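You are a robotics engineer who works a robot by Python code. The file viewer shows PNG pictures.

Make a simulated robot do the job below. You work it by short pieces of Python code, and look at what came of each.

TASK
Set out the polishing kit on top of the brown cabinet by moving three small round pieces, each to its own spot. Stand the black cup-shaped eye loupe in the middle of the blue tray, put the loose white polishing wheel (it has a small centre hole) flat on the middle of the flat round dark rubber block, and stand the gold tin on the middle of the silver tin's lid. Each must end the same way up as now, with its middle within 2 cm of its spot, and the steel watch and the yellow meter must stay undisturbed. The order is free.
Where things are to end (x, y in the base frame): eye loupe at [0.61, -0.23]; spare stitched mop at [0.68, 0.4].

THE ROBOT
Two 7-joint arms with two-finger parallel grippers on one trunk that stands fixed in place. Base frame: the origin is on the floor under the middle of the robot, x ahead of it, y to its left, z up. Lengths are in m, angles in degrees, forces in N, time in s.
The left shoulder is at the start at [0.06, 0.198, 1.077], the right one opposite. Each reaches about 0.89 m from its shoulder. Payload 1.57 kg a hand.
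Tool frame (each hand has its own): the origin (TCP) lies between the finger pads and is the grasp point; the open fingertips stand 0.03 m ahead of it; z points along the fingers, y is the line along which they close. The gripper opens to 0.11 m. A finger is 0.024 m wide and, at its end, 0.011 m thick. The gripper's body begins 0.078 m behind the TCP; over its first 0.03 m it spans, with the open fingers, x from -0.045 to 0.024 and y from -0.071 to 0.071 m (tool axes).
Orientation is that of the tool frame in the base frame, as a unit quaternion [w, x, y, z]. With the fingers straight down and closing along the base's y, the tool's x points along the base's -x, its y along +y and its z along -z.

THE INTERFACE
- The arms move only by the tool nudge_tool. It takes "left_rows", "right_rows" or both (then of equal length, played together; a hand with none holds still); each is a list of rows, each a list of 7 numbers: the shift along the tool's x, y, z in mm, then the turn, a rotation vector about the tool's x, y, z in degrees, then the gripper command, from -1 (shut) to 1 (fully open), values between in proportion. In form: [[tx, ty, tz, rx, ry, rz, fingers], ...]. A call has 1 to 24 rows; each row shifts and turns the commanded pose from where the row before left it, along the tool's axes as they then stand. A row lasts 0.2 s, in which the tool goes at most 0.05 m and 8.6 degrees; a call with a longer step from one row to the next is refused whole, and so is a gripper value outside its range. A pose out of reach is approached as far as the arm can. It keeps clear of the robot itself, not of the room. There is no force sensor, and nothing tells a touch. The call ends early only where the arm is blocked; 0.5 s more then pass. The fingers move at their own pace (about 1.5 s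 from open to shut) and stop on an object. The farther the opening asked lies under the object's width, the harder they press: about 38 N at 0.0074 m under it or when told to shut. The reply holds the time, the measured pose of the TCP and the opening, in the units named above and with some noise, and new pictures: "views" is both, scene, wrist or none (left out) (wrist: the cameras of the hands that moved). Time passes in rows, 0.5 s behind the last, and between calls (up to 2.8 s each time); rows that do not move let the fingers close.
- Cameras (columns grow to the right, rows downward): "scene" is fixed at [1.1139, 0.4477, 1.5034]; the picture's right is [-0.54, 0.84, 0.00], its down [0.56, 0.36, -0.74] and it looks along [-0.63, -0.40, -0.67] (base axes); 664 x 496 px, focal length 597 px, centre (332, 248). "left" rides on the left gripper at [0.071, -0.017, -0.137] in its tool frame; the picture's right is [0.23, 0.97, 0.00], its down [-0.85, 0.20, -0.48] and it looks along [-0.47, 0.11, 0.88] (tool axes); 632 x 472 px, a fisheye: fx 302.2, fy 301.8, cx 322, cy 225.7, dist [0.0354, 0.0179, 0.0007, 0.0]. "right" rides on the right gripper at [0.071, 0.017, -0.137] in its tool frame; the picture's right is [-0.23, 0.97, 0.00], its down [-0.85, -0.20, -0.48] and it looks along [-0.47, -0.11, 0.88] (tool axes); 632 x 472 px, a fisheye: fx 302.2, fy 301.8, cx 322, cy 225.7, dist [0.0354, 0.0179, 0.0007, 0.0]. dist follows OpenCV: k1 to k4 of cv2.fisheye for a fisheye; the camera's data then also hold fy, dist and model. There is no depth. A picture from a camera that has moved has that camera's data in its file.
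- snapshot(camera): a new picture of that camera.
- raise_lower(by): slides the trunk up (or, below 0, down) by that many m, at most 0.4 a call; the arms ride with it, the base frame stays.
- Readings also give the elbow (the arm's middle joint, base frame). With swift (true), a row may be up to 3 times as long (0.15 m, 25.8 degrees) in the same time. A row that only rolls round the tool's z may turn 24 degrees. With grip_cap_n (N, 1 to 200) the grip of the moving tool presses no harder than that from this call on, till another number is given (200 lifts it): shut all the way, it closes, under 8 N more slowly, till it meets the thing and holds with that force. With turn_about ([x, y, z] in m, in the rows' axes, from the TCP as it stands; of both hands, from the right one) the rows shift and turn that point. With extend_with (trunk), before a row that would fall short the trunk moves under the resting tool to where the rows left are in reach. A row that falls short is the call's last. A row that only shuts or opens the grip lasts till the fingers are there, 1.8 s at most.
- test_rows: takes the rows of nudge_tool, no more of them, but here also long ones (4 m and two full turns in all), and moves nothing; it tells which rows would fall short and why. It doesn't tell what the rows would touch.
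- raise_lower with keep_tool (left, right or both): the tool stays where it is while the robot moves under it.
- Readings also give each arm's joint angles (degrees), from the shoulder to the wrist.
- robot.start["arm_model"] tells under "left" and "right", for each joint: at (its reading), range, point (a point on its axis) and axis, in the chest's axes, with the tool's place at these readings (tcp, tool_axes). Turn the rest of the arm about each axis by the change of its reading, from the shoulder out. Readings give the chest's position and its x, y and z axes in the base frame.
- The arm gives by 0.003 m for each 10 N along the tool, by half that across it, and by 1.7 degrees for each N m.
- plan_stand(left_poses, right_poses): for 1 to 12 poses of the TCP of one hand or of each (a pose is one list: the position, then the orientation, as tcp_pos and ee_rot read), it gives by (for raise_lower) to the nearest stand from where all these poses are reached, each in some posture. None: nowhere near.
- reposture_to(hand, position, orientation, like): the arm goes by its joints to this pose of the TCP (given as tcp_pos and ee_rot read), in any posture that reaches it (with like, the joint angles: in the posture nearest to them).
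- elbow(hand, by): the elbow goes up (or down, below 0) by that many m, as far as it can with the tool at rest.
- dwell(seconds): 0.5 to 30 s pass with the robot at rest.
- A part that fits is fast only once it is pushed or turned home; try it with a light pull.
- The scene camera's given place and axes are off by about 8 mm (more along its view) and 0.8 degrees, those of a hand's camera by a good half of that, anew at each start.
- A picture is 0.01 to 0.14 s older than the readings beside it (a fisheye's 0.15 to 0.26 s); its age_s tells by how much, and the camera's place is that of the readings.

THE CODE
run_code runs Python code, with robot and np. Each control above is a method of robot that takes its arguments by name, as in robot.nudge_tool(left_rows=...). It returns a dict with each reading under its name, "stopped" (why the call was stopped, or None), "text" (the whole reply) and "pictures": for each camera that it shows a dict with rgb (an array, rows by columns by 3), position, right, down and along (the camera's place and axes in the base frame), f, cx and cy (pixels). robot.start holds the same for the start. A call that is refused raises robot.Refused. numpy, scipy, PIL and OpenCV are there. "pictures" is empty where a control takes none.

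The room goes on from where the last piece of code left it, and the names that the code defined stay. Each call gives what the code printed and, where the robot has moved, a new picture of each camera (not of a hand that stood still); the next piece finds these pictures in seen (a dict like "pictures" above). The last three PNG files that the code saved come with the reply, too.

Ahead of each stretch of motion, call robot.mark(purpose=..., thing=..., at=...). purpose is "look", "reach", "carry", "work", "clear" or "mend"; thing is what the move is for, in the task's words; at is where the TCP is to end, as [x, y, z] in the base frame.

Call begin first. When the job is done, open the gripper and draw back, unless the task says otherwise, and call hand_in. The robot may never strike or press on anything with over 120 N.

Request:
begin()

```text
The code runs in /workdir/runs/start0.
t: 0.0
left_tcp_pos: [0.4276, 0.3272, 1.0946]
left_ee_rot: [-0.001, 0.0, 1.0, 0.0]
left_finger_gap: 0.1101
left_joint angles: [6.5, -1.0, 1.7, 100.3, -20.3, 79.6, -1.3]
left_elbow: [0.0895, 0.3055, 1.3642]
right_tcp_pos: [0.4582, -0.0561, 1.0614]
right_ee_rot: [-0.001, 0.0, 1.0, 0.0]
right_finger_gap: 0.1097
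right_joint angles: [-29.7, 18.7, -2.1, 97.4, -17.7, 74.2, 34.1]
right_elbow: [0.1754, -0.2344, 1.3613]
trunk travel left (down, up): [-0.525, 0.065]
chest position: [0.0005, 0.0009, 1.0771]
chest axes: [[1.0, -0.0002, -0.0013], [0.0002, 1.0, -0.0006], [0.0013, 0.0006, 1.0]]
at 0 s; pictures: scene, right, left
```

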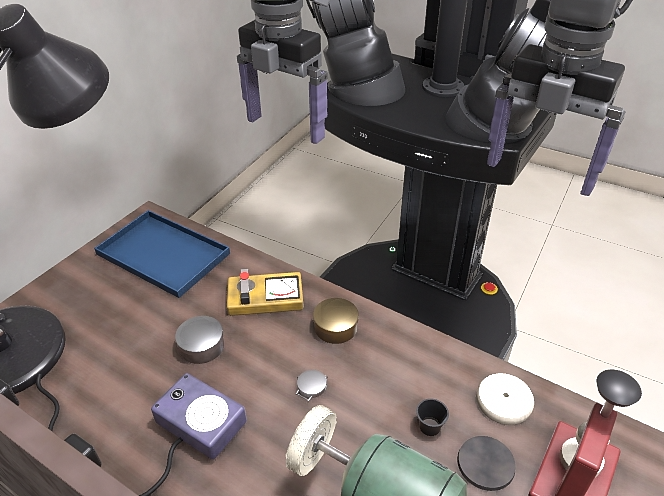

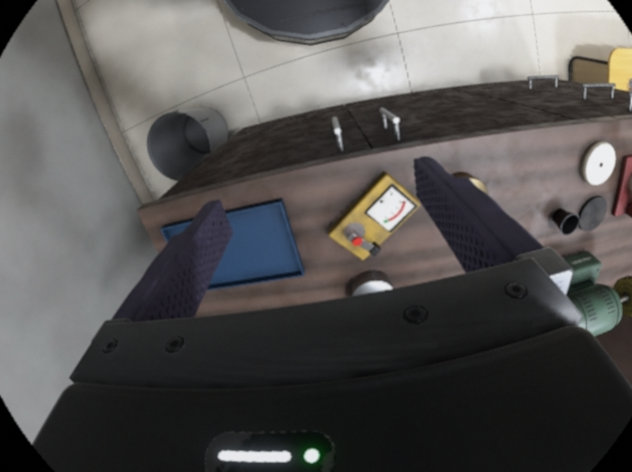

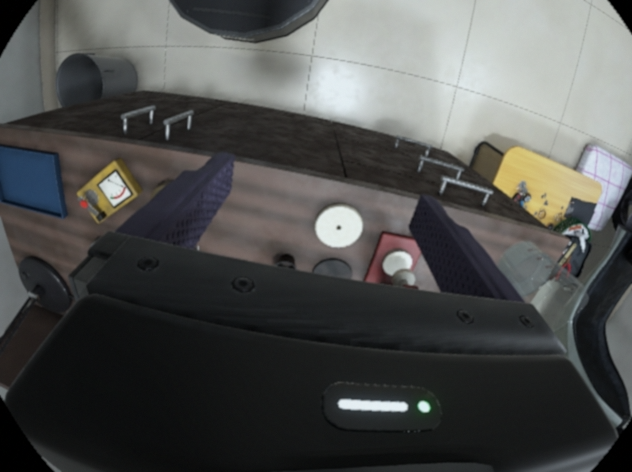

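```python
import numpy as np, cv2
from PIL import Image
S=robot.start
print(S.keys())
for k,v in S['pictures'].items():
    print(k,{a:(b if a!='rgb' else b.shape) for a,b in v.items()})
print(S['arm_model'])
print(S['text'] if 'text' in S else '')
P0=S['pictures']
def up(p,box,s,name):
    im=Image.fromarray(p['rgb']).crop(box); im=im.resize((im.width*s,im.height*s),Image.LANCZOS); im.save(name)
up(P0['scene'],(0,170,340,496),3,'a.png')
up(P0['scene'],(280,270,664,496),3,'b.png')
up(P0['right'],(120,100,632,340),2,'c.png')
```

```text
dict_keys(['stopped', 'text', 't', 'left_tcp_pos', 'left_ee_rot', 'left_finger_gap', 'left_joint angles', 'left_elbow', 'right_tcp_pos', 'right_ee_rot', 'right_finger_gap', 'right_joint angles', 'right_elbow', 'trunk travel left (down, up)', 'chest position', 'chest axes', 'pictures', 'arm_model'])
scene {'position': array([1.1139, 0.4477, 1.5034]), 'right': array([-0.5395,  0.842 ,  0.    ]), 'down': array([ 0.5623,  0.3603, -0.7443]), 'along': array([-0.6267, -0.4015, -0.6679]), 'f': 596.6, 'cx': 332.0, 'cy': 248.0, 'age_s': 0.053, 'rgb': (496, 664, 3)}
right {'position': array([ 0.3874, -0.0396,  1.1975]), 'right': array([ 0.2272,  0.9739, -0.003 ]), 'down': array([ 0.8558, -0.1981,  0.4779]), 'along': array([ 0.4648, -0.1111, -0.8784]), 'f': 302.2, 'cx': 322.0, 'cy': 225.7, 'fy': 301.8, 'dist': array([0.0354, 0.0179, 0.0007, 0.    ]), 'model': 'fisheye', 'age_s': 0.187, 'rgb': (472, 632, 3)}
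left {'position': array([0.3571, 0.3119, 1.2319]), 'right': array([-0.2274,  0.9738, -0.0011]), 'down': array([0.8565, 0.2006, 0.4756]), 'along': array([ 0.4634,  0.1072, -0.8796]), 'f': 302.2, 'cx': 322.0, 'cy': 225.7, 'fy': 301.8, 'dist': array([0.0354, 0.0179, 0.0007, 0.    ]), 'model': 'fisheye', 'age_s': 0.232, 'rgb': (472, 632, 3)}
{'left': {'at': [6.51, -0.98, 1.73, 100.28, -20.29, 79.61, -1.3], 'range': [[-129.0, 129.0], [-84.0, 118.0], [-147.0, 147.0], [2.0, 147.0], [-164.0, 164.0], [-81.0, 81.0], [-172.0, 172.0]], 'point': [[0.0588, 0.1429, -0.1502], [0.0586, 0.1978, 0.0004], [0.0569, 0.2292, 0.0873], [0.0889, 0.3057, 0.2896], [0.2001, 0.3207, 0.3037], [0.4242, 0.3257, 0.263], [0.4243, 0.3258, 0.193]], 'axis': [[-0.0012, 0.3424, 0.9396], [-0.113, 0.9335, -0.3403], [0.0183, -0.3405, -0.9401], [-0.083, 0.9365, -0.3408], [-0.9837, -0.0221, 0.1788], [-0.0224, 0.9997, 0.0005], [-0.0017, -0.0005, 1.0]], 'slides': [False, False, False, False, False, False, False], 'tcp': [0.4246, 0.3259, 0.02], 'tool_axes': [[-1.0, 0.0002, -0.0017], [0.0002, 1.0, 0.0005], [0.0017, 0.0005, -1.0]]}, 'right': {'at': [-29.69, 18.74, -2.1, 97.42, -17.7, 74.17, 34.06], 'range': [[-129.0, 129.0], [-84.0, 118.0], [-147.0, 147.0], [2.0, 147.0], [-164.0, 164.0], [-81.0, 81.0], [-172.0, 172.0]], 'point': [[0.0588, -0.144, -0.1503], [0.0586, -0.1991, 0.0002], [0.0842, -0.2153, 0.0875], [0.1745, -0.2344, 0.2857], [0.2738, -0.1805, 0.2897], [0.4555, -0.0577, 0.2279], [0.4556, -0.0577, 0.1579]], 'axis': [[0.0012, 0.3435, -0.9392], [-0.4958, 0.8158, 0.2977], [0.2778, -0.1758, 0.9444], [-0.4652, 0.8355, 0.2924], [0.7975, 0.539, -0.2711], [-0.56, 0.8285, -0.0003], [0.0017, 0.0007, -1.0]], 'slides': [False, False, False, False, False, False, False], 'tcp': [0.4559, -0.0576, -0.0151], 'tool_axes': [[-1.0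, 0.0001, -0.0017], [0.0001, 1.0, 0.0007], [0.0017, 0.0007, -1.0]]}}
t: 0.0
left_tcp_pos: [0.4276, 0.3272, 1.0946]
left_ee_rot: [-0.001, 0.0, 1.0, 0.0]
left_finger_gap: 0.1101
left_joint angles: [6.5, -1.0, 1.7, 100.3, -20.3, 79.6, -1.3]
left_elbow: [0.0895, 0.3055, 1.3642]
right_tcp_pos: [0.4582, -0.0561, 1.0614]
right_ee_rot: [-0.001, 0.0, 1.0, 0.0]
right_finger_gap: 0.1097
right_joint angles: [-29.7, 18.7, -2.1, 97.4, -17.7, 74.2, 34.1]
right_elbow: [0.1754, -0.2344, 1.3613]
trunk travel left (down, up): [-0.525, 0.065]
chest position: [0.0005, 0.0009, 1.0771]
chest axes: [[1.0, -0.0002, -0.0013], [0.0002, 1.0, -0.0006], [0.0013, 0.0006, 1.0]]
at 0 s; pictures: a.png, b.png, c.png
```

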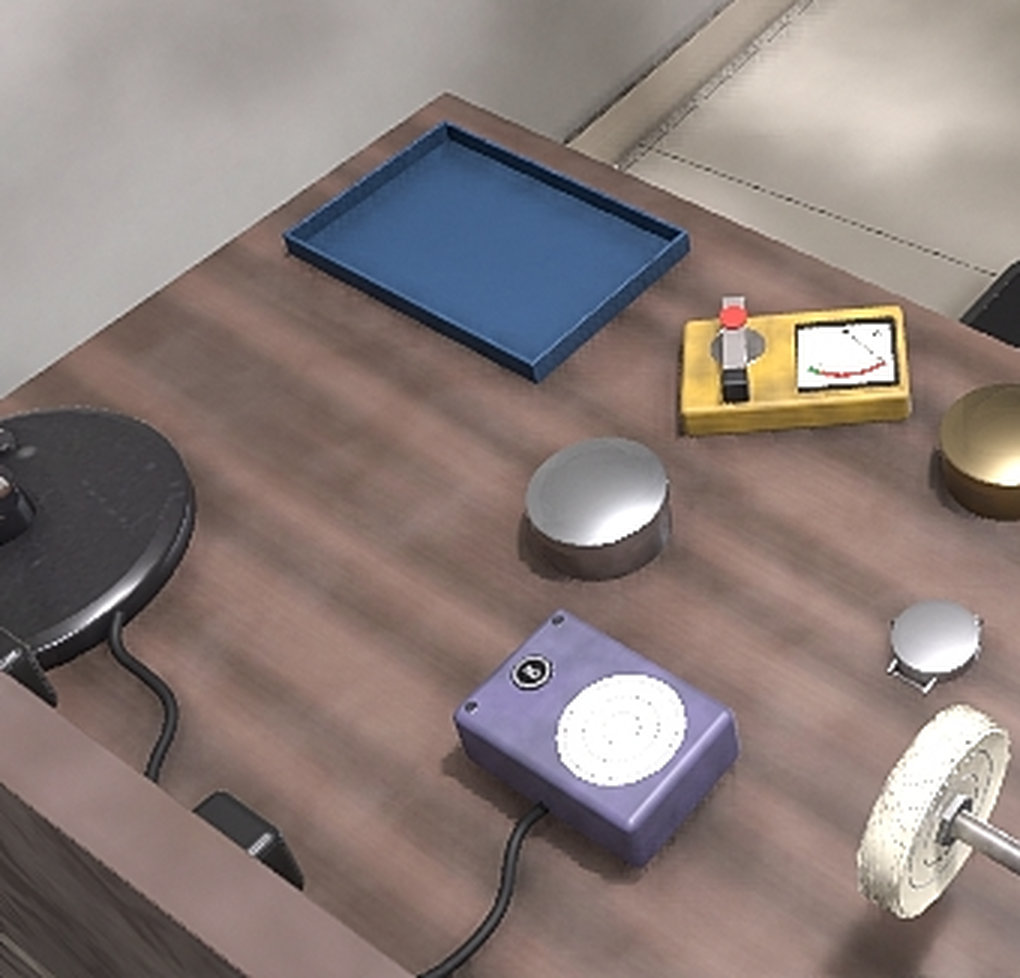

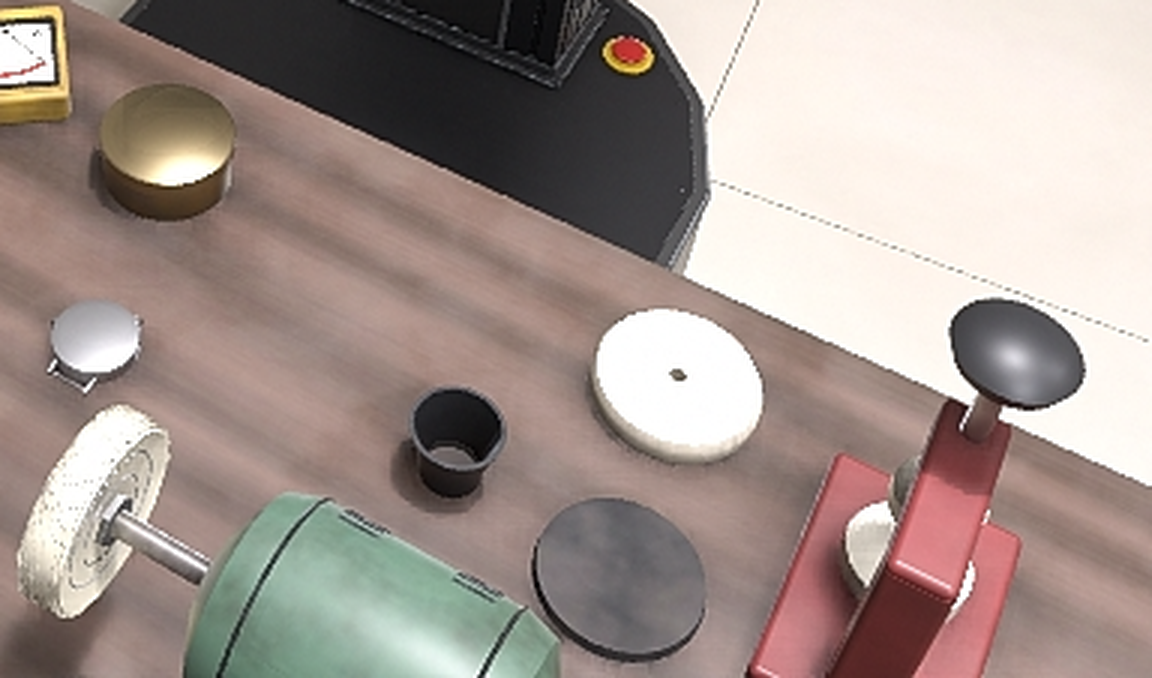

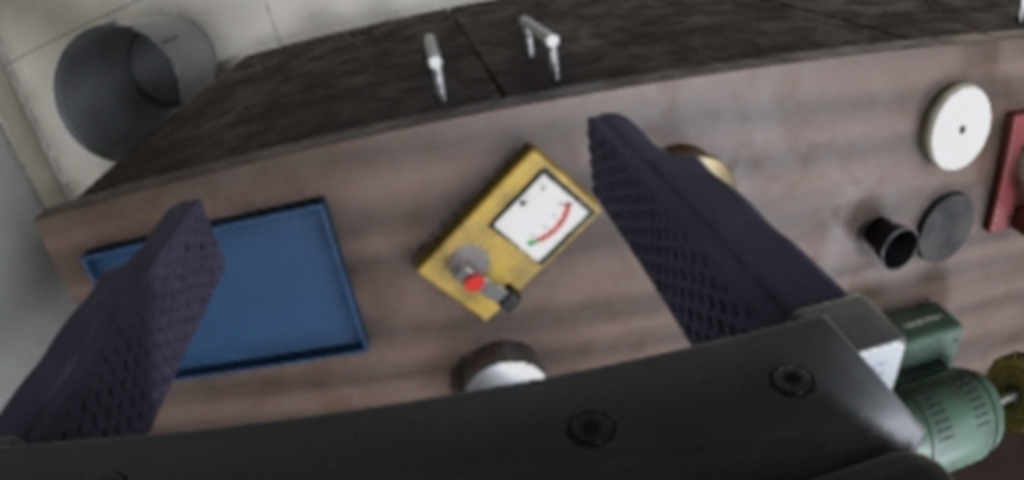

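```python
from scipy.spatial.transform import Rotation as Rot
def ray(p,u,v):
    if p.get('model')=='fisheye':
        K=np.array([[p['f'],0,p['cx']],[0,p['fy'],p['cy']],[0,0,1.]])
        xd=(u-p['cx'])/p['f']; yd=(v-p['cy'])/p['fy']; td=np.hypot(xd,yd); k=p['dist']; t=td
        for _ in range(20):
            f=t*(1+k[0]*t**2+k[1]*t**4+k[2]*t**6+k[3]*t**8)-td
            t-=f/(1+3*k[0]*t**2+5*k[1]*t**4+7*k[2]*t**6)
        s=np.sin(t)/max(td,1e-9); d=np.array([xd*s,yd*s,np.cos(t)])
    else:
        d=np.array([(u-p['cx'])/p['f'],(v-p['cy'])/p['f'],1.])
    w=d[0]*p['right']+d[1]*p['down']+d[2]*p['along']
    return np.array(p['position']),w/np.linalg.norm(w)
def proj(p,X):
    X=np.atleast_2d(X)-p['position']; x=X@p['right'];y=X@p['down'];z=X@p['along']
    if p.get('model')=='fisheye':
        r=np.hypot(x,y); t=np.arctan2(r,z);k=p['dist']
        td=t*(1+k[0]*t**2+k[1]*t**4+k[2]*t**6)
        return np.c_[p['cx']+p['f']*td*x/r,p['cy']+p['fy']*td*y/r]
    return np.c_[p['cx']+p['f']*x/z,p['cy']+p['f']*y/z]
def onz(p,u,v,z):
    o,d=ray(p,u,v); return o+d*(z-o[2])/d[2]
def tri(*obs):
    A=np.zeros((3,3));b=np.zeros(3);rs=[ray(*o) for o in obs]
    for o,d in rs:
        M=np.eye(3)-np.outer(d,d);A+=M;b+=M@o
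    X=np.linalg.solve(A,b)
    return X.round(4),[round(float(np.linalg.norm(np.cross(X-o,d))),4) for o,d in rs]
def grid(p,box,s,name,step=10):
    from PIL import ImageDraw
    im=Image.fromarray(p['rgb']).crop(box); im=im.resize((im.width*s,im.height*s),Image.BICUBIC)
    d=ImageDraw.Draw(im)
    for u in range((box[0]//step+1)*step,box[2],step):
        x=(u-box[0]+.5)*s; d.line([(x,0),(x,6)],fill=(255,255,0)); d.text((x+1,7),str(u),fill=(255,255,0))
    for v in range((box[1]//step+1)*step,box[3],step):
        y=(v-box[1]+.5)*s; d.line([(0,y),(6,y)],fill=(255,255,0)); d.text((8,y-4),str(v),fill=(255,255,0))
    im.save(name)
grid(P0['left'],(250,180,450,300),6,'a.png')
grid(P0['left'],(0,120,200,260),6,'b.png')
grid(P0['right'],(500,120,632,280),6,'c.png')
```

```text
at 0 s; pictures: a.png, b.png, c.png
```

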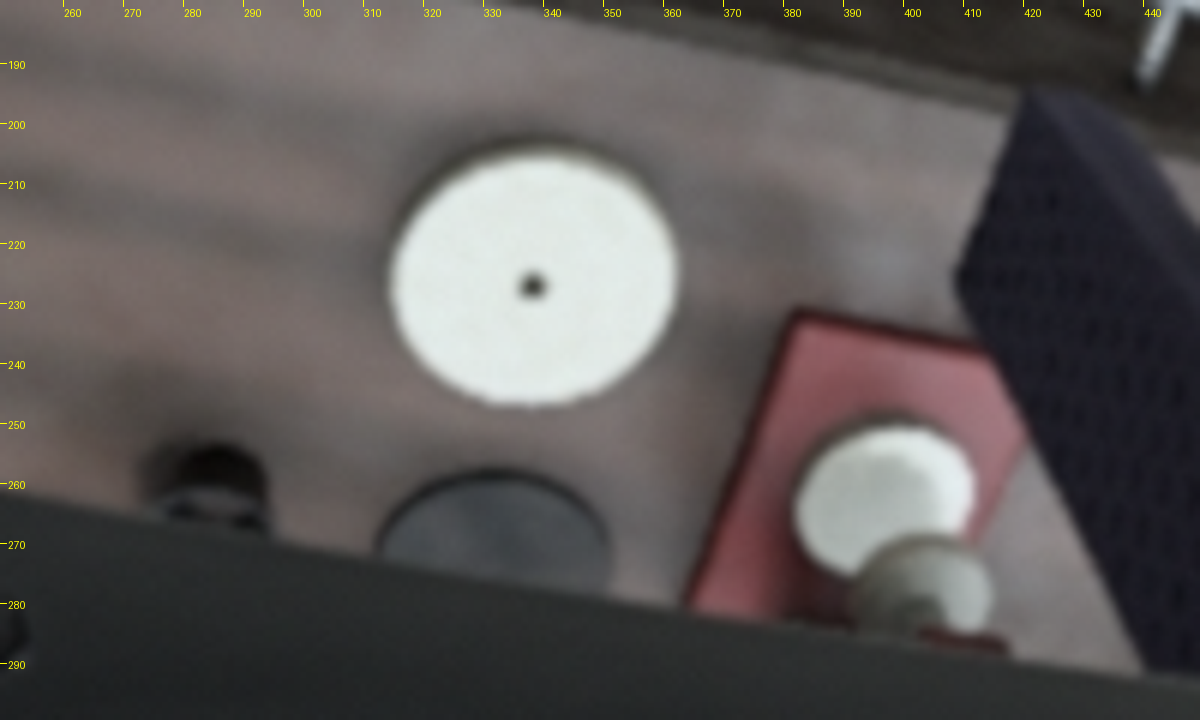

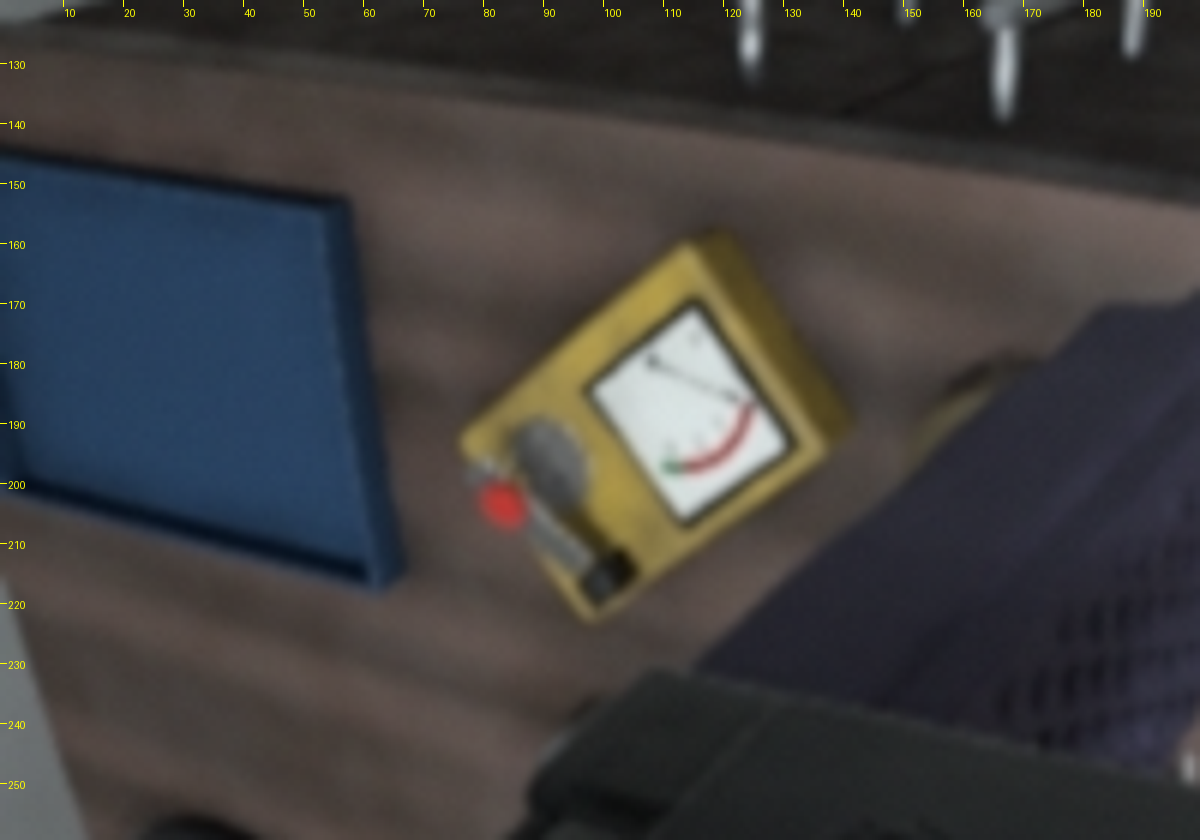

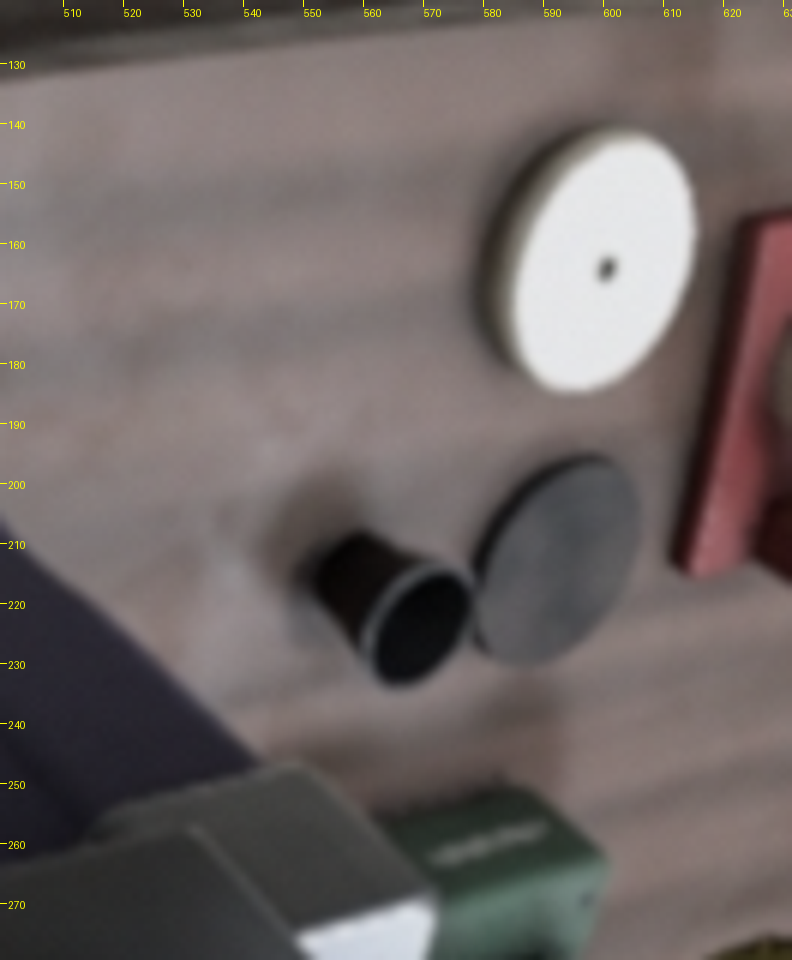

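```python
sc,L,R=P0['scene'],P0['left'],P0['right']
print('hole',tri((sc,505.7,394.5),(L,338.2,227),(R,600.7,164.2)), tri((L,338.2,227),(R,600.7,164.2)),tri((sc,505.7,394.5),(L,338.2,227)))
print('red',tri((sc,244.2,275.2),(L,83.3,203.2),(R,357,241)), tri((L,83.3,203.2),(R,357,241)))
print('block',tri((sc,486.3,462),(R,592.8,213)))
print('loupe top',tri((sc,432.3,412.5),(R,569,223.8)))
print('tray c1',tri((sc,178.5,291),(L,62,217.5),(R,303.3,274.5)))
print('tray c2',tri((sc,228.3,248),(L,55,153),(R,282,199.5)))
print('tray c3',tri((sc,148.7,211),(R,162,228)))
print('table corner',tri((sc,148.7,200.7),(R,138.5,208)))
grid(sc,(400,360,550,496),7,'a.png')
grid(sc,(160,285,370,410),6,'b.png')
grid(sc,(85,190,245,305),7,'c.png')
```

```text
hole (array([0.5811, 0.3932, 0.8093]), [0.0049, 0.0057, 0.0072]) (array([0.5731, 0.387 , 0.8226]), [0.0034, 0.0034]) (array([0.5806, 0.3912, 0.8006]), [0.0005, 0.0005])
red (array([ 0.6139, -0.0438,  0.837 ]), [0.0069, 0.0077, 0.0012]) (array([ 0.6071, -0.0428,  0.8488]), [0.0013, 0.0013])
block (array([0.6869, 0.4096, 0.8019]), [0.0041, 0.0041])
loupe top (array([0.6765, 0.3255, 0.8278]), [0.0029, 0.0029])
tray c1 (array([ 0.6772, -0.1376,  0.8058]), [0.0099, 0.0085, 0.0021])
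tray c2 (array([ 0.546 , -0.1382,  0.7985]), [0.0063, 0.0079, 0.0028])
tray c3 (array([ 0.543 , -0.3455,  0.7904]), [0.0073, 0.0073])
table corner (array([ 0.504 , -0.3895,  0.7715]), [0.0062, 0.0062])
at 0 s; pictures: a.png, b.png, c.png
```

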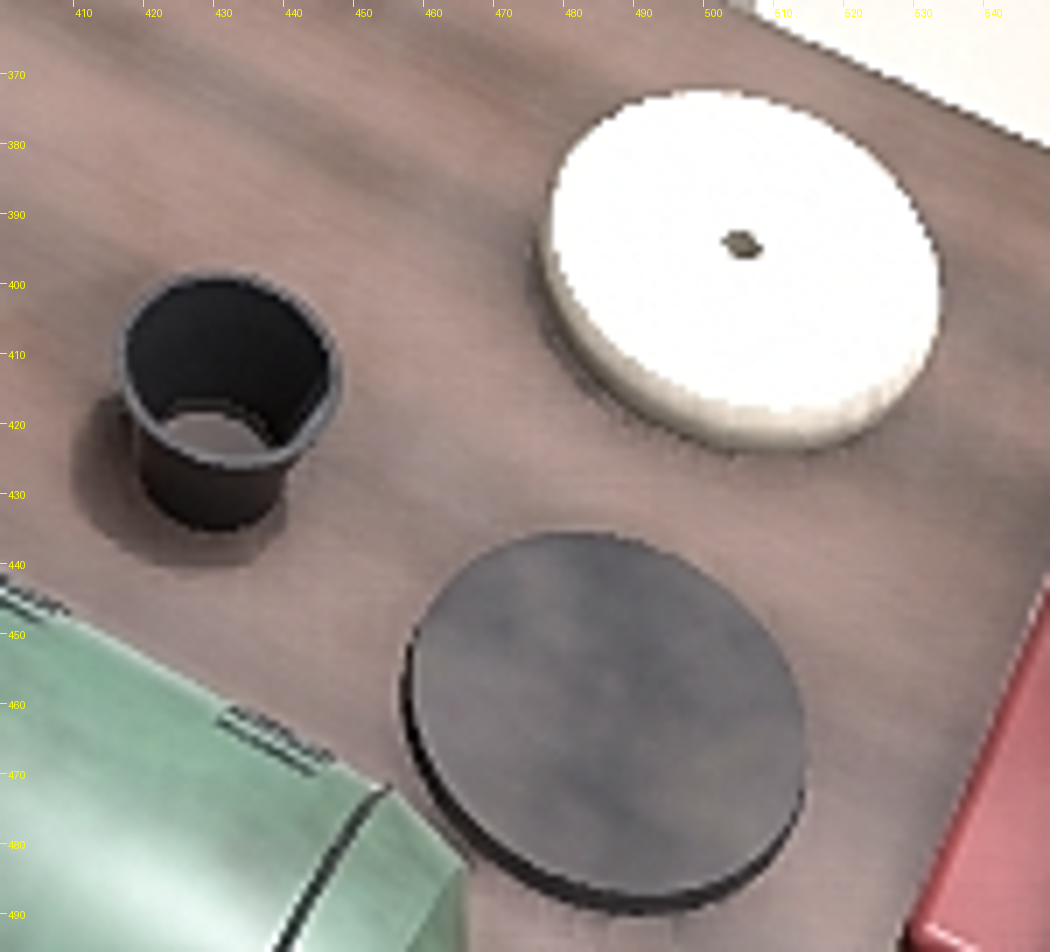

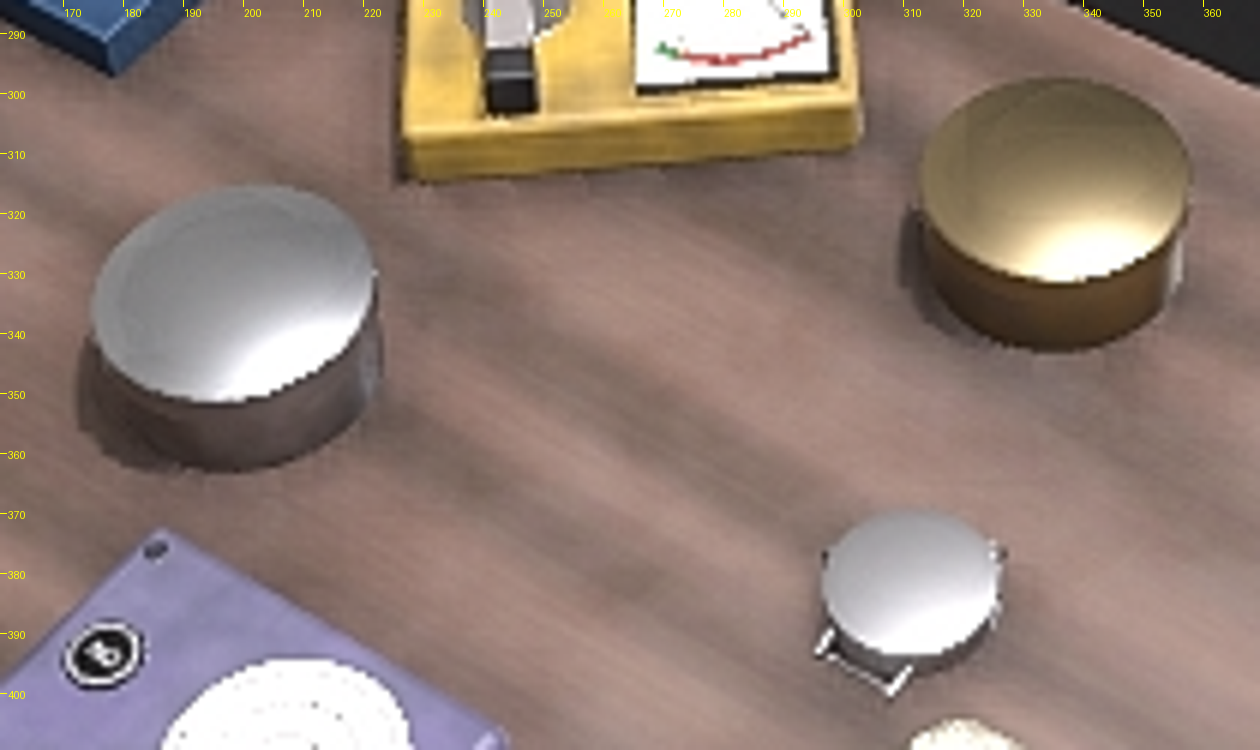

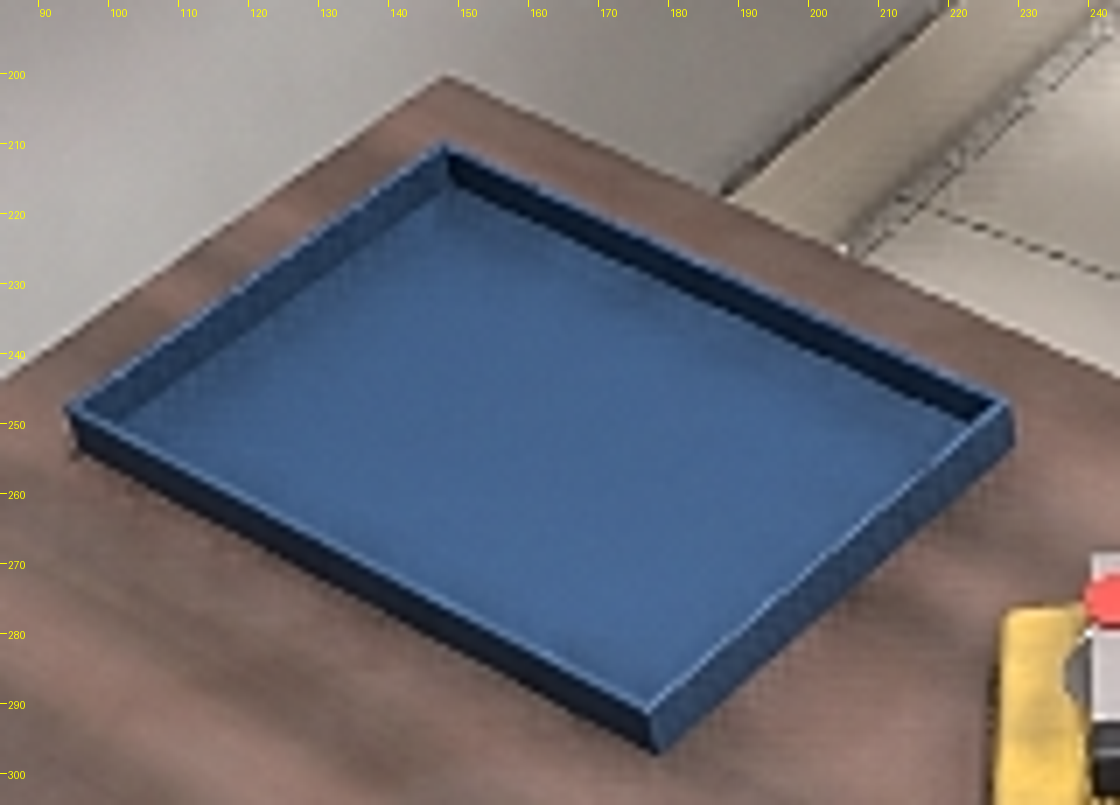

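```python
def poseof(r,h):
    q=r[h+'_ee_rot']; return np.array(r[h+'_tcp_pos']),Rot.from_quat([q[1],q[2],q[3],q[0]]).as_matrix()
def marks(p,pts,box,s,name,step=10):
    from PIL import ImageDraw
    grid(p,box,s,name,step); im=Image.open(name); d=ImageDraw.Draw(im)
    for u,v in proj(p,np.array(pts)):
        x=(u-box[0]+.5)*s;y=(v-box[1]+.5)*s; d.ellipse([x-2,y-2,x+2,y+2],fill=(255,0,0))
    im.save(name)
def tips(r,h):
    t,M=poseof(r,h); g=r[h+'_finger_gap']/2
    return [t+M@np.array([x,s*(g+th),0.03]) for s in(-1,1) for x in(-.012,.012) for th in (0,.011)]
marks(sc,tips(S,'left'),(475,110,625,210),8,'a.png')
marks(sc,tips(S,'right'),(225,60,345,160),8,'b.png')
marks(R,tips(S,'right'),(150,140,470,290),4,'c.png')
```

```text
at 0 s; pictures: a.png, b.png, c.png
```

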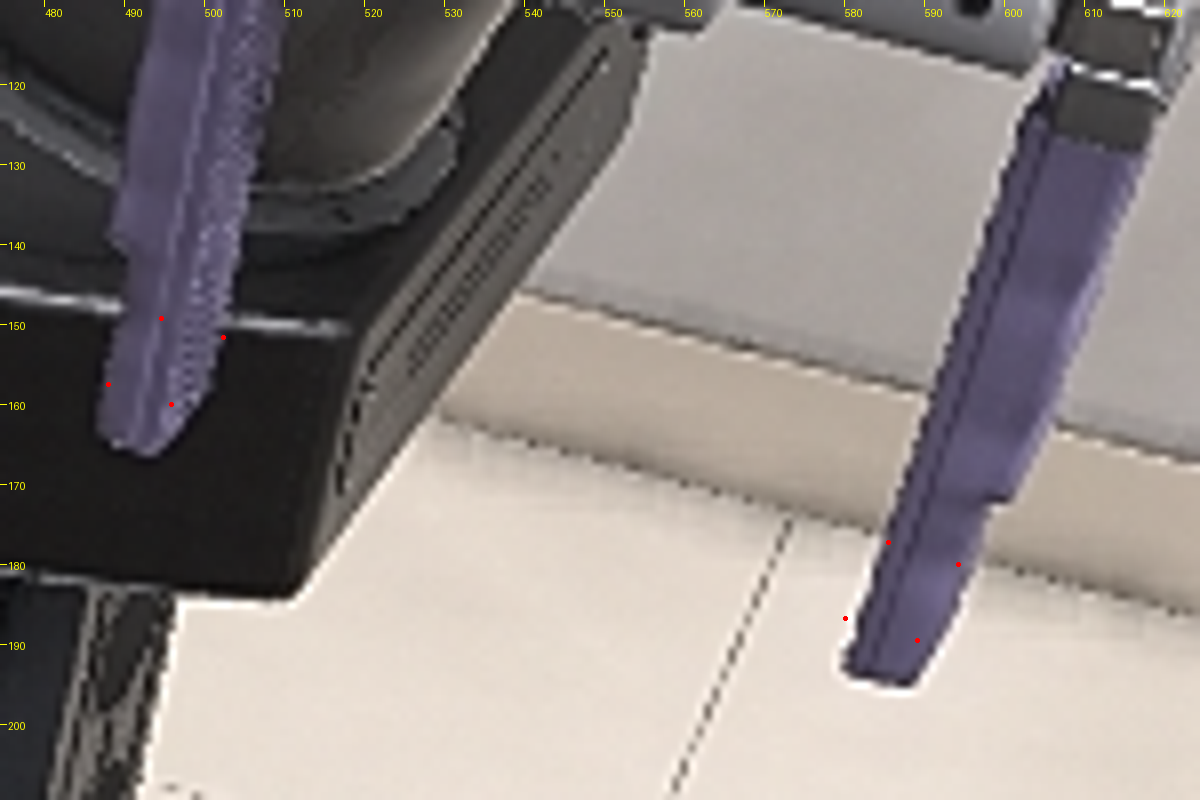

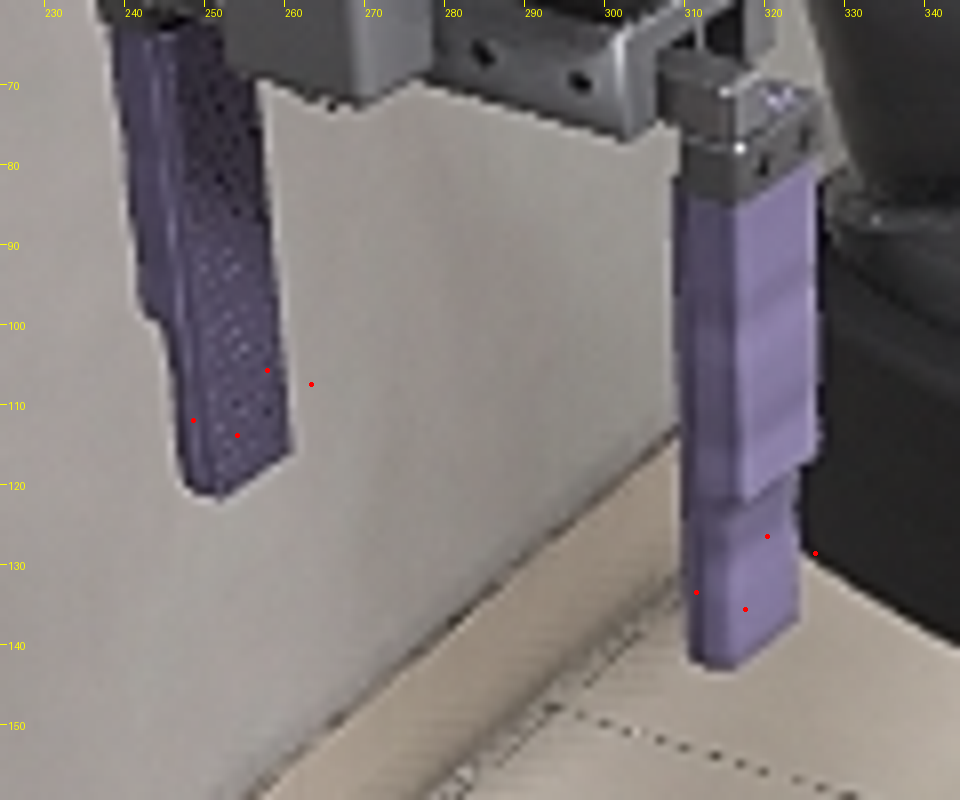

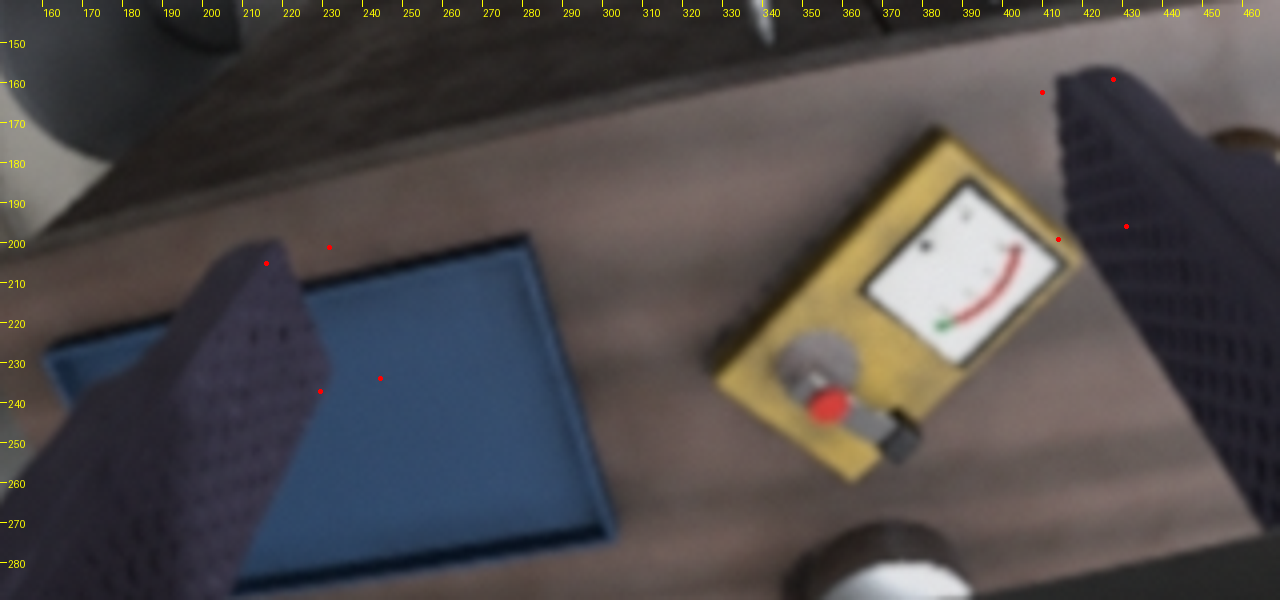

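```python
marks(L,tips(S,'left'),(170,130,490,280),4,'a.png')
grid(sc,(215,255,315,325),10,'b.png')
grid(R,(320,160,430,270),9,'c.png')
```

```text
at 0 s; pictures: a.png, b.png, c.png
```

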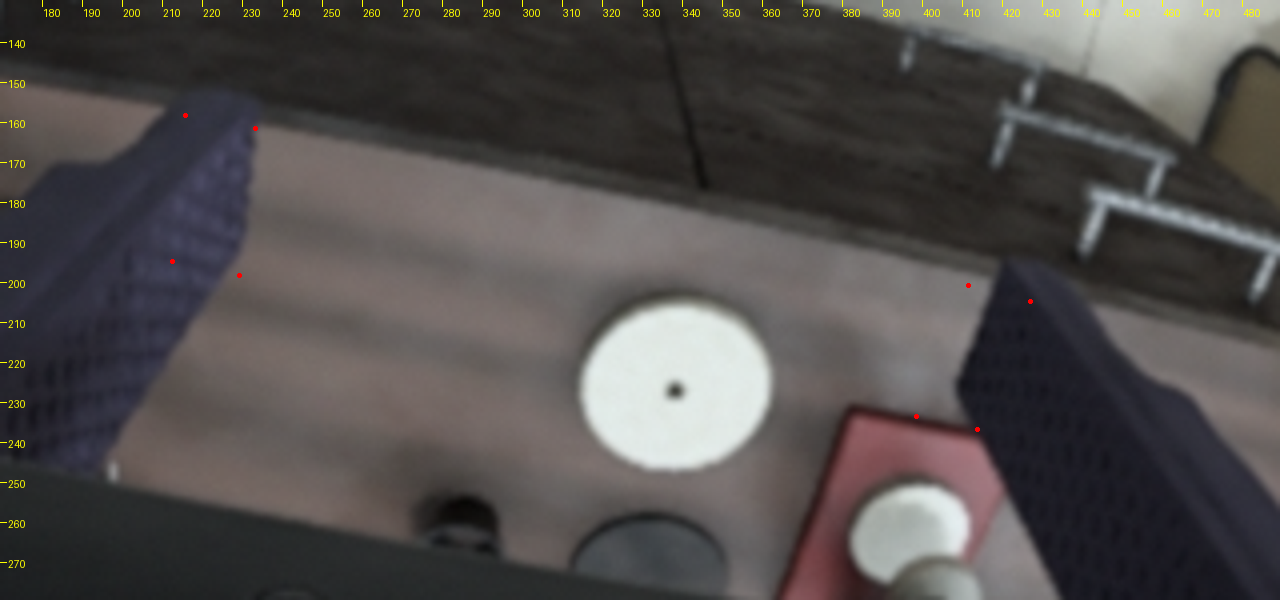

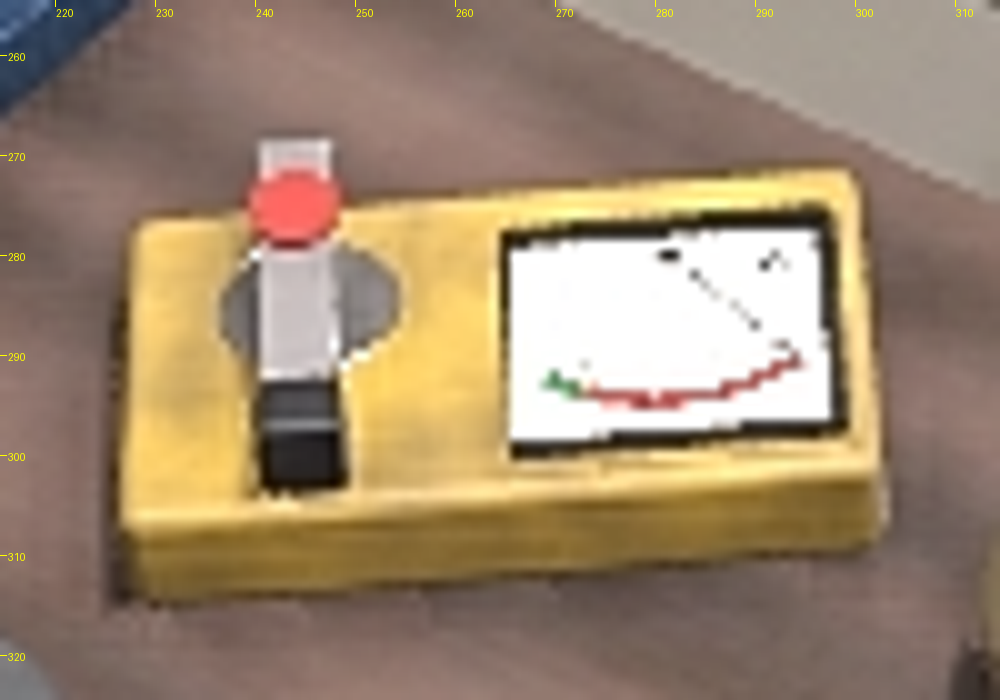

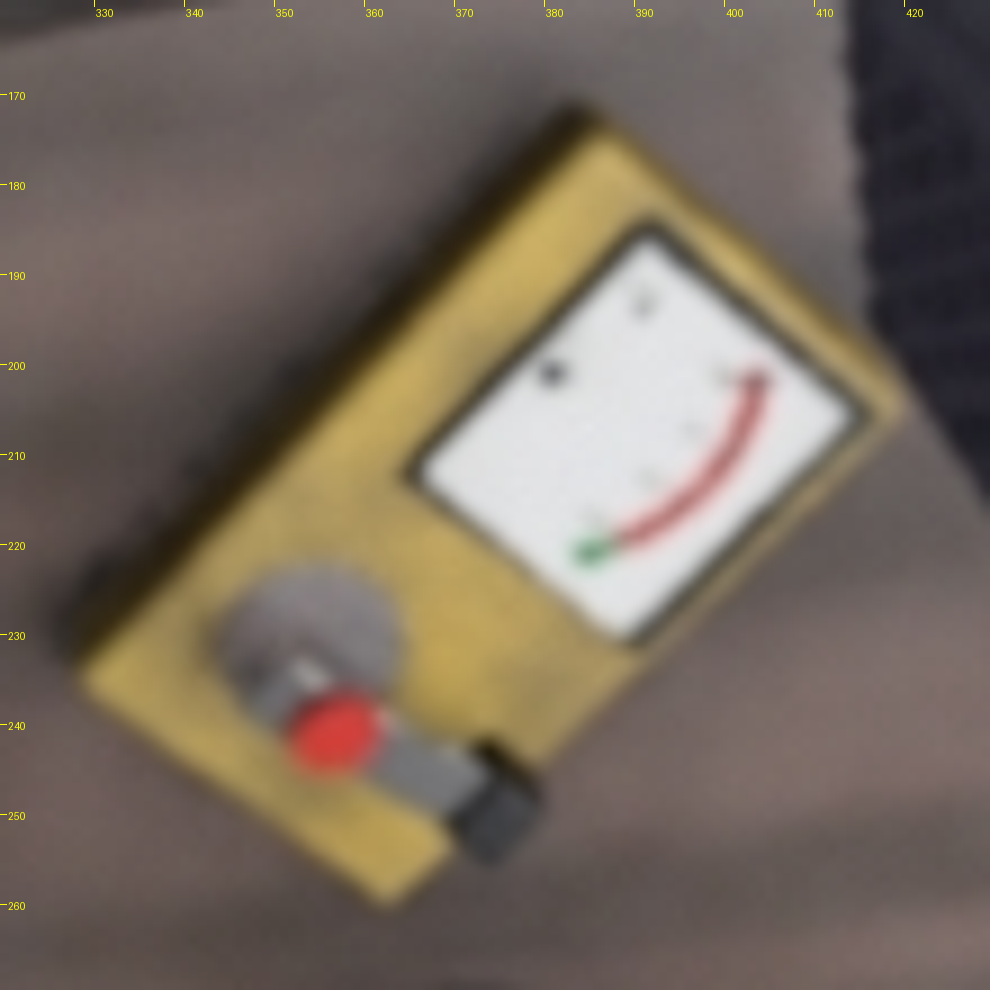

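```python
from scipy.optimize import least_squares
CAM=['scene','left','right']
def corr(p,c):
    A=np.c_[p['right'],p['down'],p['along']]
    U,_,Vt=np.linalg.svd(A);A=U@Vt
    q=dict(p); q['position']=np.array(p['position'])+A@c[:3]
    B=A@Rot.from_rotvec(c[3:6]).as_matrix()
    q['right'],q['down'],q['along']=B.T
    return q
OBS=[]  # (cam,pic,name,u,v,sigma)
def add(name,*o,s=0.7):
    for cam,pic,u,v in o: OBS.append((cam,pic,name,u,v,s))
s_=lambda u,v:('scene',sc,u,v); l_=lambda u,v:('left',L,u,v); r_=lambda u,v:('right',R,u,v)
add('hole',s_(505.5,394.3),l_(338.2,227),r_(600.7,164.2),s=.5)
add('red',s_(244,275.2),l_(83.3,203.2),r_(356.8,241),s=.5)
add('pivot',s_(281.4,280),l_(108.3,179.6),r_(380.9,201),s=.5)
add('green',s_(270,292.6),l_(111.5,197.3),r_(385,220.8),s=.6)
add('tray1',s_(177.5,291),l_(62,217.5),r_(303,274.5),s=1)
add('tray2',s_(228.3,247),l_(55,153.5),r_(281.5,200),s=1)
add('tray3',s_(148.2,210),r_(161,228),s=1)
add('corner',s_(148.3,200.2),r_(138.5,208),s=1.5)
add('block',s_(486.3,461.5),r_(592.8,213),s=1)
add('loupe',s_(432.3,412.3),r_(569,223.8),s=.7)
add('press',s_(560.5,421.5),l_(382,232),r_(624.5,156),s=1.2)
# fingertip inner corners: (cam,pic,reading,hand,side,xsign,u,v)
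FO=[('scene',sc,S,'left',-1,-1,493.5,166.5),('scene',sc,S,'left',1,-1,579.5,193),
('scene',sc,S,'right',-1,-1,252,121.7),('scene',sc,S,'right',-1,1,261,115.7),('scene',sc,S,'right',1,-1,310.5,141.7),
('right',R,S,'right',-1,1,219.5,199.5),('right',R,S,'right',-1,-1,232,232),('right',R,S,'right',1,1,413.5,158.5),('right',R,S,'right',1,-1,416.5,196),
('left',L,S,'left',-1,1,234.5,154.5),('left',L,S,'left',-1,-1,230,191),('left',L,S,'left',1,1,420,194),('left',L,S,'left',1,-1,408,226)]
def BA(verbose=True):
    global C,PT
    names=sorted({o[2] for o in OBS})
    X0=[tri(*[(o[1],o[3],o[4]) for o in OBS if o[2]==n])[0] for n in names]
    x0=np.r_[np.zeros(18),0,0.012,0.03,np.ravel(X0)]
    sig=np.r_[[.005,.005,.009],np.radians([.55]*3),[.003,.003,.005],np.radians([.35]*3),[.003,.003,.005],np.radians([.35]*3)]
    def res(x):
        c={k:x[6*i:6*i+6] for i,k in enumerate(CAM)}; X=x[21:].reshape(-1,3); r=[]
        cache={}
        def cp(cam,pic):
            if id(pic) not in cache: cache[id(pic)]=corr(pic,c[cam])
            return cache[id(pic)]
        for cam,pic,n,u,v,s in OBS:
            r+=list((proj(cp(cam,pic),X[names.index(n)])[0]-[u,v])/s)
        for cam,pic,rd,h,side,xs,u,v in FO:
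            t,M=poseof(rd,h); P=t+M@np.array([xs*x[19],side*(rd[h+'_finger_gap']/2+x[18]),x[20]])
            r+=list((proj(cp(cam,pic),P)[0]-[u,v])/1.3)
        return np.r_[r,x[:18]/sig,x[18]/.002,(x[19]-.012)/.001,(x[20]-.03)/.001]
    o=least_squares(res,x0,x_scale=0.01)
    x=o.x; C={k:x[6*i:6*i+6] for i,k in enumerate(CAM)}; PT=dict(zip(names,x[21:].reshape(-1,3)))
    cov=np.linalg.inv(o.jac.T@o.jac); sd=np.sqrt(np.diag(cov))
    if verbose:
        print('cost',o.cost,len(o.fun),'finger',x[18:21].round(4))
        for k in CAM: print(k,(C[k][:3]*1000).round(1),np.degrees(C[k][3:]).round(2))
        for i,n in enumerate(names): print(n,PT[n].round(4),sd[21+3*i:24+3*i].round(4))
        f=o.fun
        for i,ob in enumerate(OBS):
            if np.hypot(*f[2*i:2*i+2])>2: print(' res',ob[0],ob[2],(f[2*i:2*i+2]*ob[5]).round(1))
        print((f[2*len(OBS):2*len(OBS)+2*len(FO)]*1.3).round(1))
BA()
```

```text
cost 14.663319329661695 105 finger [0.0013 0.0114 0.0298]
scene [ 0.9 -3.5  0.5] [0.53 0.03 0.43]
left [-4.3  3.9  4.4] [-0.02  0.29  0.67]
right [ 3.3  0.1 10.6] [-0.26  0.   -0.46]
block [0.6808 0.4016 0.8034] [0.0021 0.0017 0.0029]
corner [ 0.5067 -0.3692  0.7981] [0.0025 0.0048 0.0049]
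green [0.6009 0.0026 0.8217] [0.0013 0.001  0.0019]
hole [0.5795 0.3875 0.8139] [0.0014 0.0012 0.0022]
loupe [0.6698 0.318  0.8305] [0.0017 0.0014 0.0023]
pivot [0.5688 0.0009 0.823 ] [0.0011 0.0009 0.0019]
press [0.5766 0.4627 0.8053] [0.0019 0.0018 0.0029]
red [ 0.6094 -0.0412  0.8457] [0.0012 0.001  0.0018]
tray1 [ 0.672  -0.1333  0.8144] [0.0018 0.0018 0.0026]
tray2 [ 0.5435 -0.1313  0.8119] [0.0015 0.0017 0.0027]
tray3 [ 0.5426 -0.3301  0.8147] [0.0019 0.0032 0.0035]
[-0.1 -0.   0.5  0.2  0.   0.2 -0.2  0.1  0.4 -0.1  0.1 -0.2  0.8  0.3
 -0.6 -0.2  0.2 -0.2 -0.6  0.2 -0.  -0.1 -0.   0.2 -0.4  0.3]
at 0 s; pictures: none, as the robot has not moved
```

```python
scc=corr(sc,C['scene']);Lc=corr(L,C['left']);Rc=corr(R,C['right'])
def circ(p,uv,z):
    Q=np.array([onz(p,u,v,z)[:2] for u,v in uv])
    o=least_squares(lambda x:np.hypot(*(Q-x[:2]).T)-x[2],np.r_[Q.mean(0),.03]); return o.x.round(4),o.fun.std().round(4)
def z7(pts,box,s): return [(box[0]+x/s-.5,box[1]+y/s-.5) for x,y in pts]
b1=(400,360);b2=(160,285)
wheel_top=z7([(552,215),(600,122),(700,90),(830,122),(920,210),(940,290)],b1,7)
print('wheel',circ(scc,wheel_top,0.812))
print('wheel bottom',circ(scc,z7([(537,260),(570,345),(660,420),(780,450),(880,420)],b1,7),0.801))
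print('block',circ(scc,z7([(413,680),(470,565),(580,532),(720,580),(805,720),(770,850),(650,895),(500,845)],b1,7),0.8034))
print('loupe top',circ(scc,z7([(117,360),(160,285),(220,271),(310,305),(343,380),(305,450),(235,468),(150,435)],b1,7),0.8305))
for z in(.796,.798,.8): print('loupe bot',z,circ(scc,z7([(140,475),(160,515),(215,533),(265,520),(287,487)],b1,7),z))
gt=z7([(919,180),(960,105),(1055,76),(1150,105),(1191,178),(1150,255),(1060,282),(960,252)],b2,6)
gb=z7([(925,280),(975,332),(1055,352),(1130,333),(1175,285)],b2,6)
st=z7([(92,305),(140,222),(250,184),(340,210),(376,275),(330,362),(215,403),(125,375)],b2,6)
sb=z7([(105,400),(150,455),(225,473),(310,452),(365,400)],b2,6)
for z in(.82,.825,.83): print(z,'gold top',circ(scc,gt,z),'silver top',circ(scc,st,z))
print('gold bot',circ(scc,gb,.798),'silver bot',circ(scc,sb,.798))
print('watch',onz(scc,311.3,381,.81))
# table edge
for u,v in [(148.3,200.2),(240,243),(340,286),(505,359.5),(660,431)]: print(onz(scc,u,v,.798).round(3))
for u,v in [(0,126),(100,135),(280,166),(350,179),(410,197)]: print('L',onz(Lc,u,v,.798).round(3))
print('tray outer bottom',onz(scc,178.3,297,.798),onz(scc,229,253,.798))
print('meter',[onz(scc,u,v,.82).round(3) for u,v in[(228,277),(299.5,271.5),(301.5,301.5),(227,307)]])
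grid(sc,(510,350,664,496),6,'a.png')
grid(sc,(270,390,490,496),5,'b.png')
grid(L,(350,215,450,305),9,'c.png')
```

```text
wheel (array([0.5781, 0.3878, 0.0371]), np.float64(0.0001))
wheel bottom (array([0.5784, 0.3879, 0.0384]), np.float64(0.0001))
block (array([0.6797, 0.4011, 0.0353]), np.float64(0.0003))
loupe top (array([0.6694, 0.3178, 0.0212]), np.float64(0.0003))
loupe bot 0.796 (array([0.6689, 0.3178, 0.0143]), np.float64(0.0004))
loupe bot 0.798 (array([0.6701, 0.3181, 0.0143]), np.float64(0.0004))
loupe bot 0.8 (array([0.6714, 0.3185, 0.0142]), np.float64(0.0004))
0.82 gold top (array([0.5826, 0.1142, 0.0354]), np.float64(0.0003)) silver top (array([ 0.724 , -0.0393,  0.0354]), np.float64(0.0004))
0.825 gold top (array([0.5865, 0.1167, 0.0351]), np.float64(0.0003)) silver top (array([ 0.7269, -0.0358,  0.0351]), np.float64(0.0004))
0.83 gold top (array([0.5904, 0.1191, 0.0349]), np.float64(0.0003)) silver top (array([ 0.7297, -0.0322,  0.0348]), np.float64(0.0004))
gold bot (array([0.5879, 0.1164, 0.0342]), np.float64(0.0002)) silver bot (array([ 0.7283, -0.0366,  0.0348]), np.float64(0.0003))
watch [0.70064599 0.14817179 0.81      ]
[ 0.506 -0.371  0.798]
[ 0.511 -0.135  0.798]
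[0.509 0.077 0.798]
[0.509 0.364 0.798]
[0.514 0.58  0.798]
L [ 0.509 -0.302  0.798]
L [ 0.503 -0.031  0.798]
L [0.505 0.281 0.798]
L [0.503 0.388 0.798]
L [0.51  0.49  0.798]
tray outer bottom [ 0.67130818 -0.13520382  0.798     ] [ 0.54287185 -0.13436199  0.798     ]
meter [array([ 0.607, -0.079,  0.82 ]), array([0.534, 0.013, 0.82 ]), array([0.589, 0.055, 0.82 ]), array([ 0.661, -0.037,  0.82 ])]
at 0 s; pictures: a.png, b.png, c.png
```

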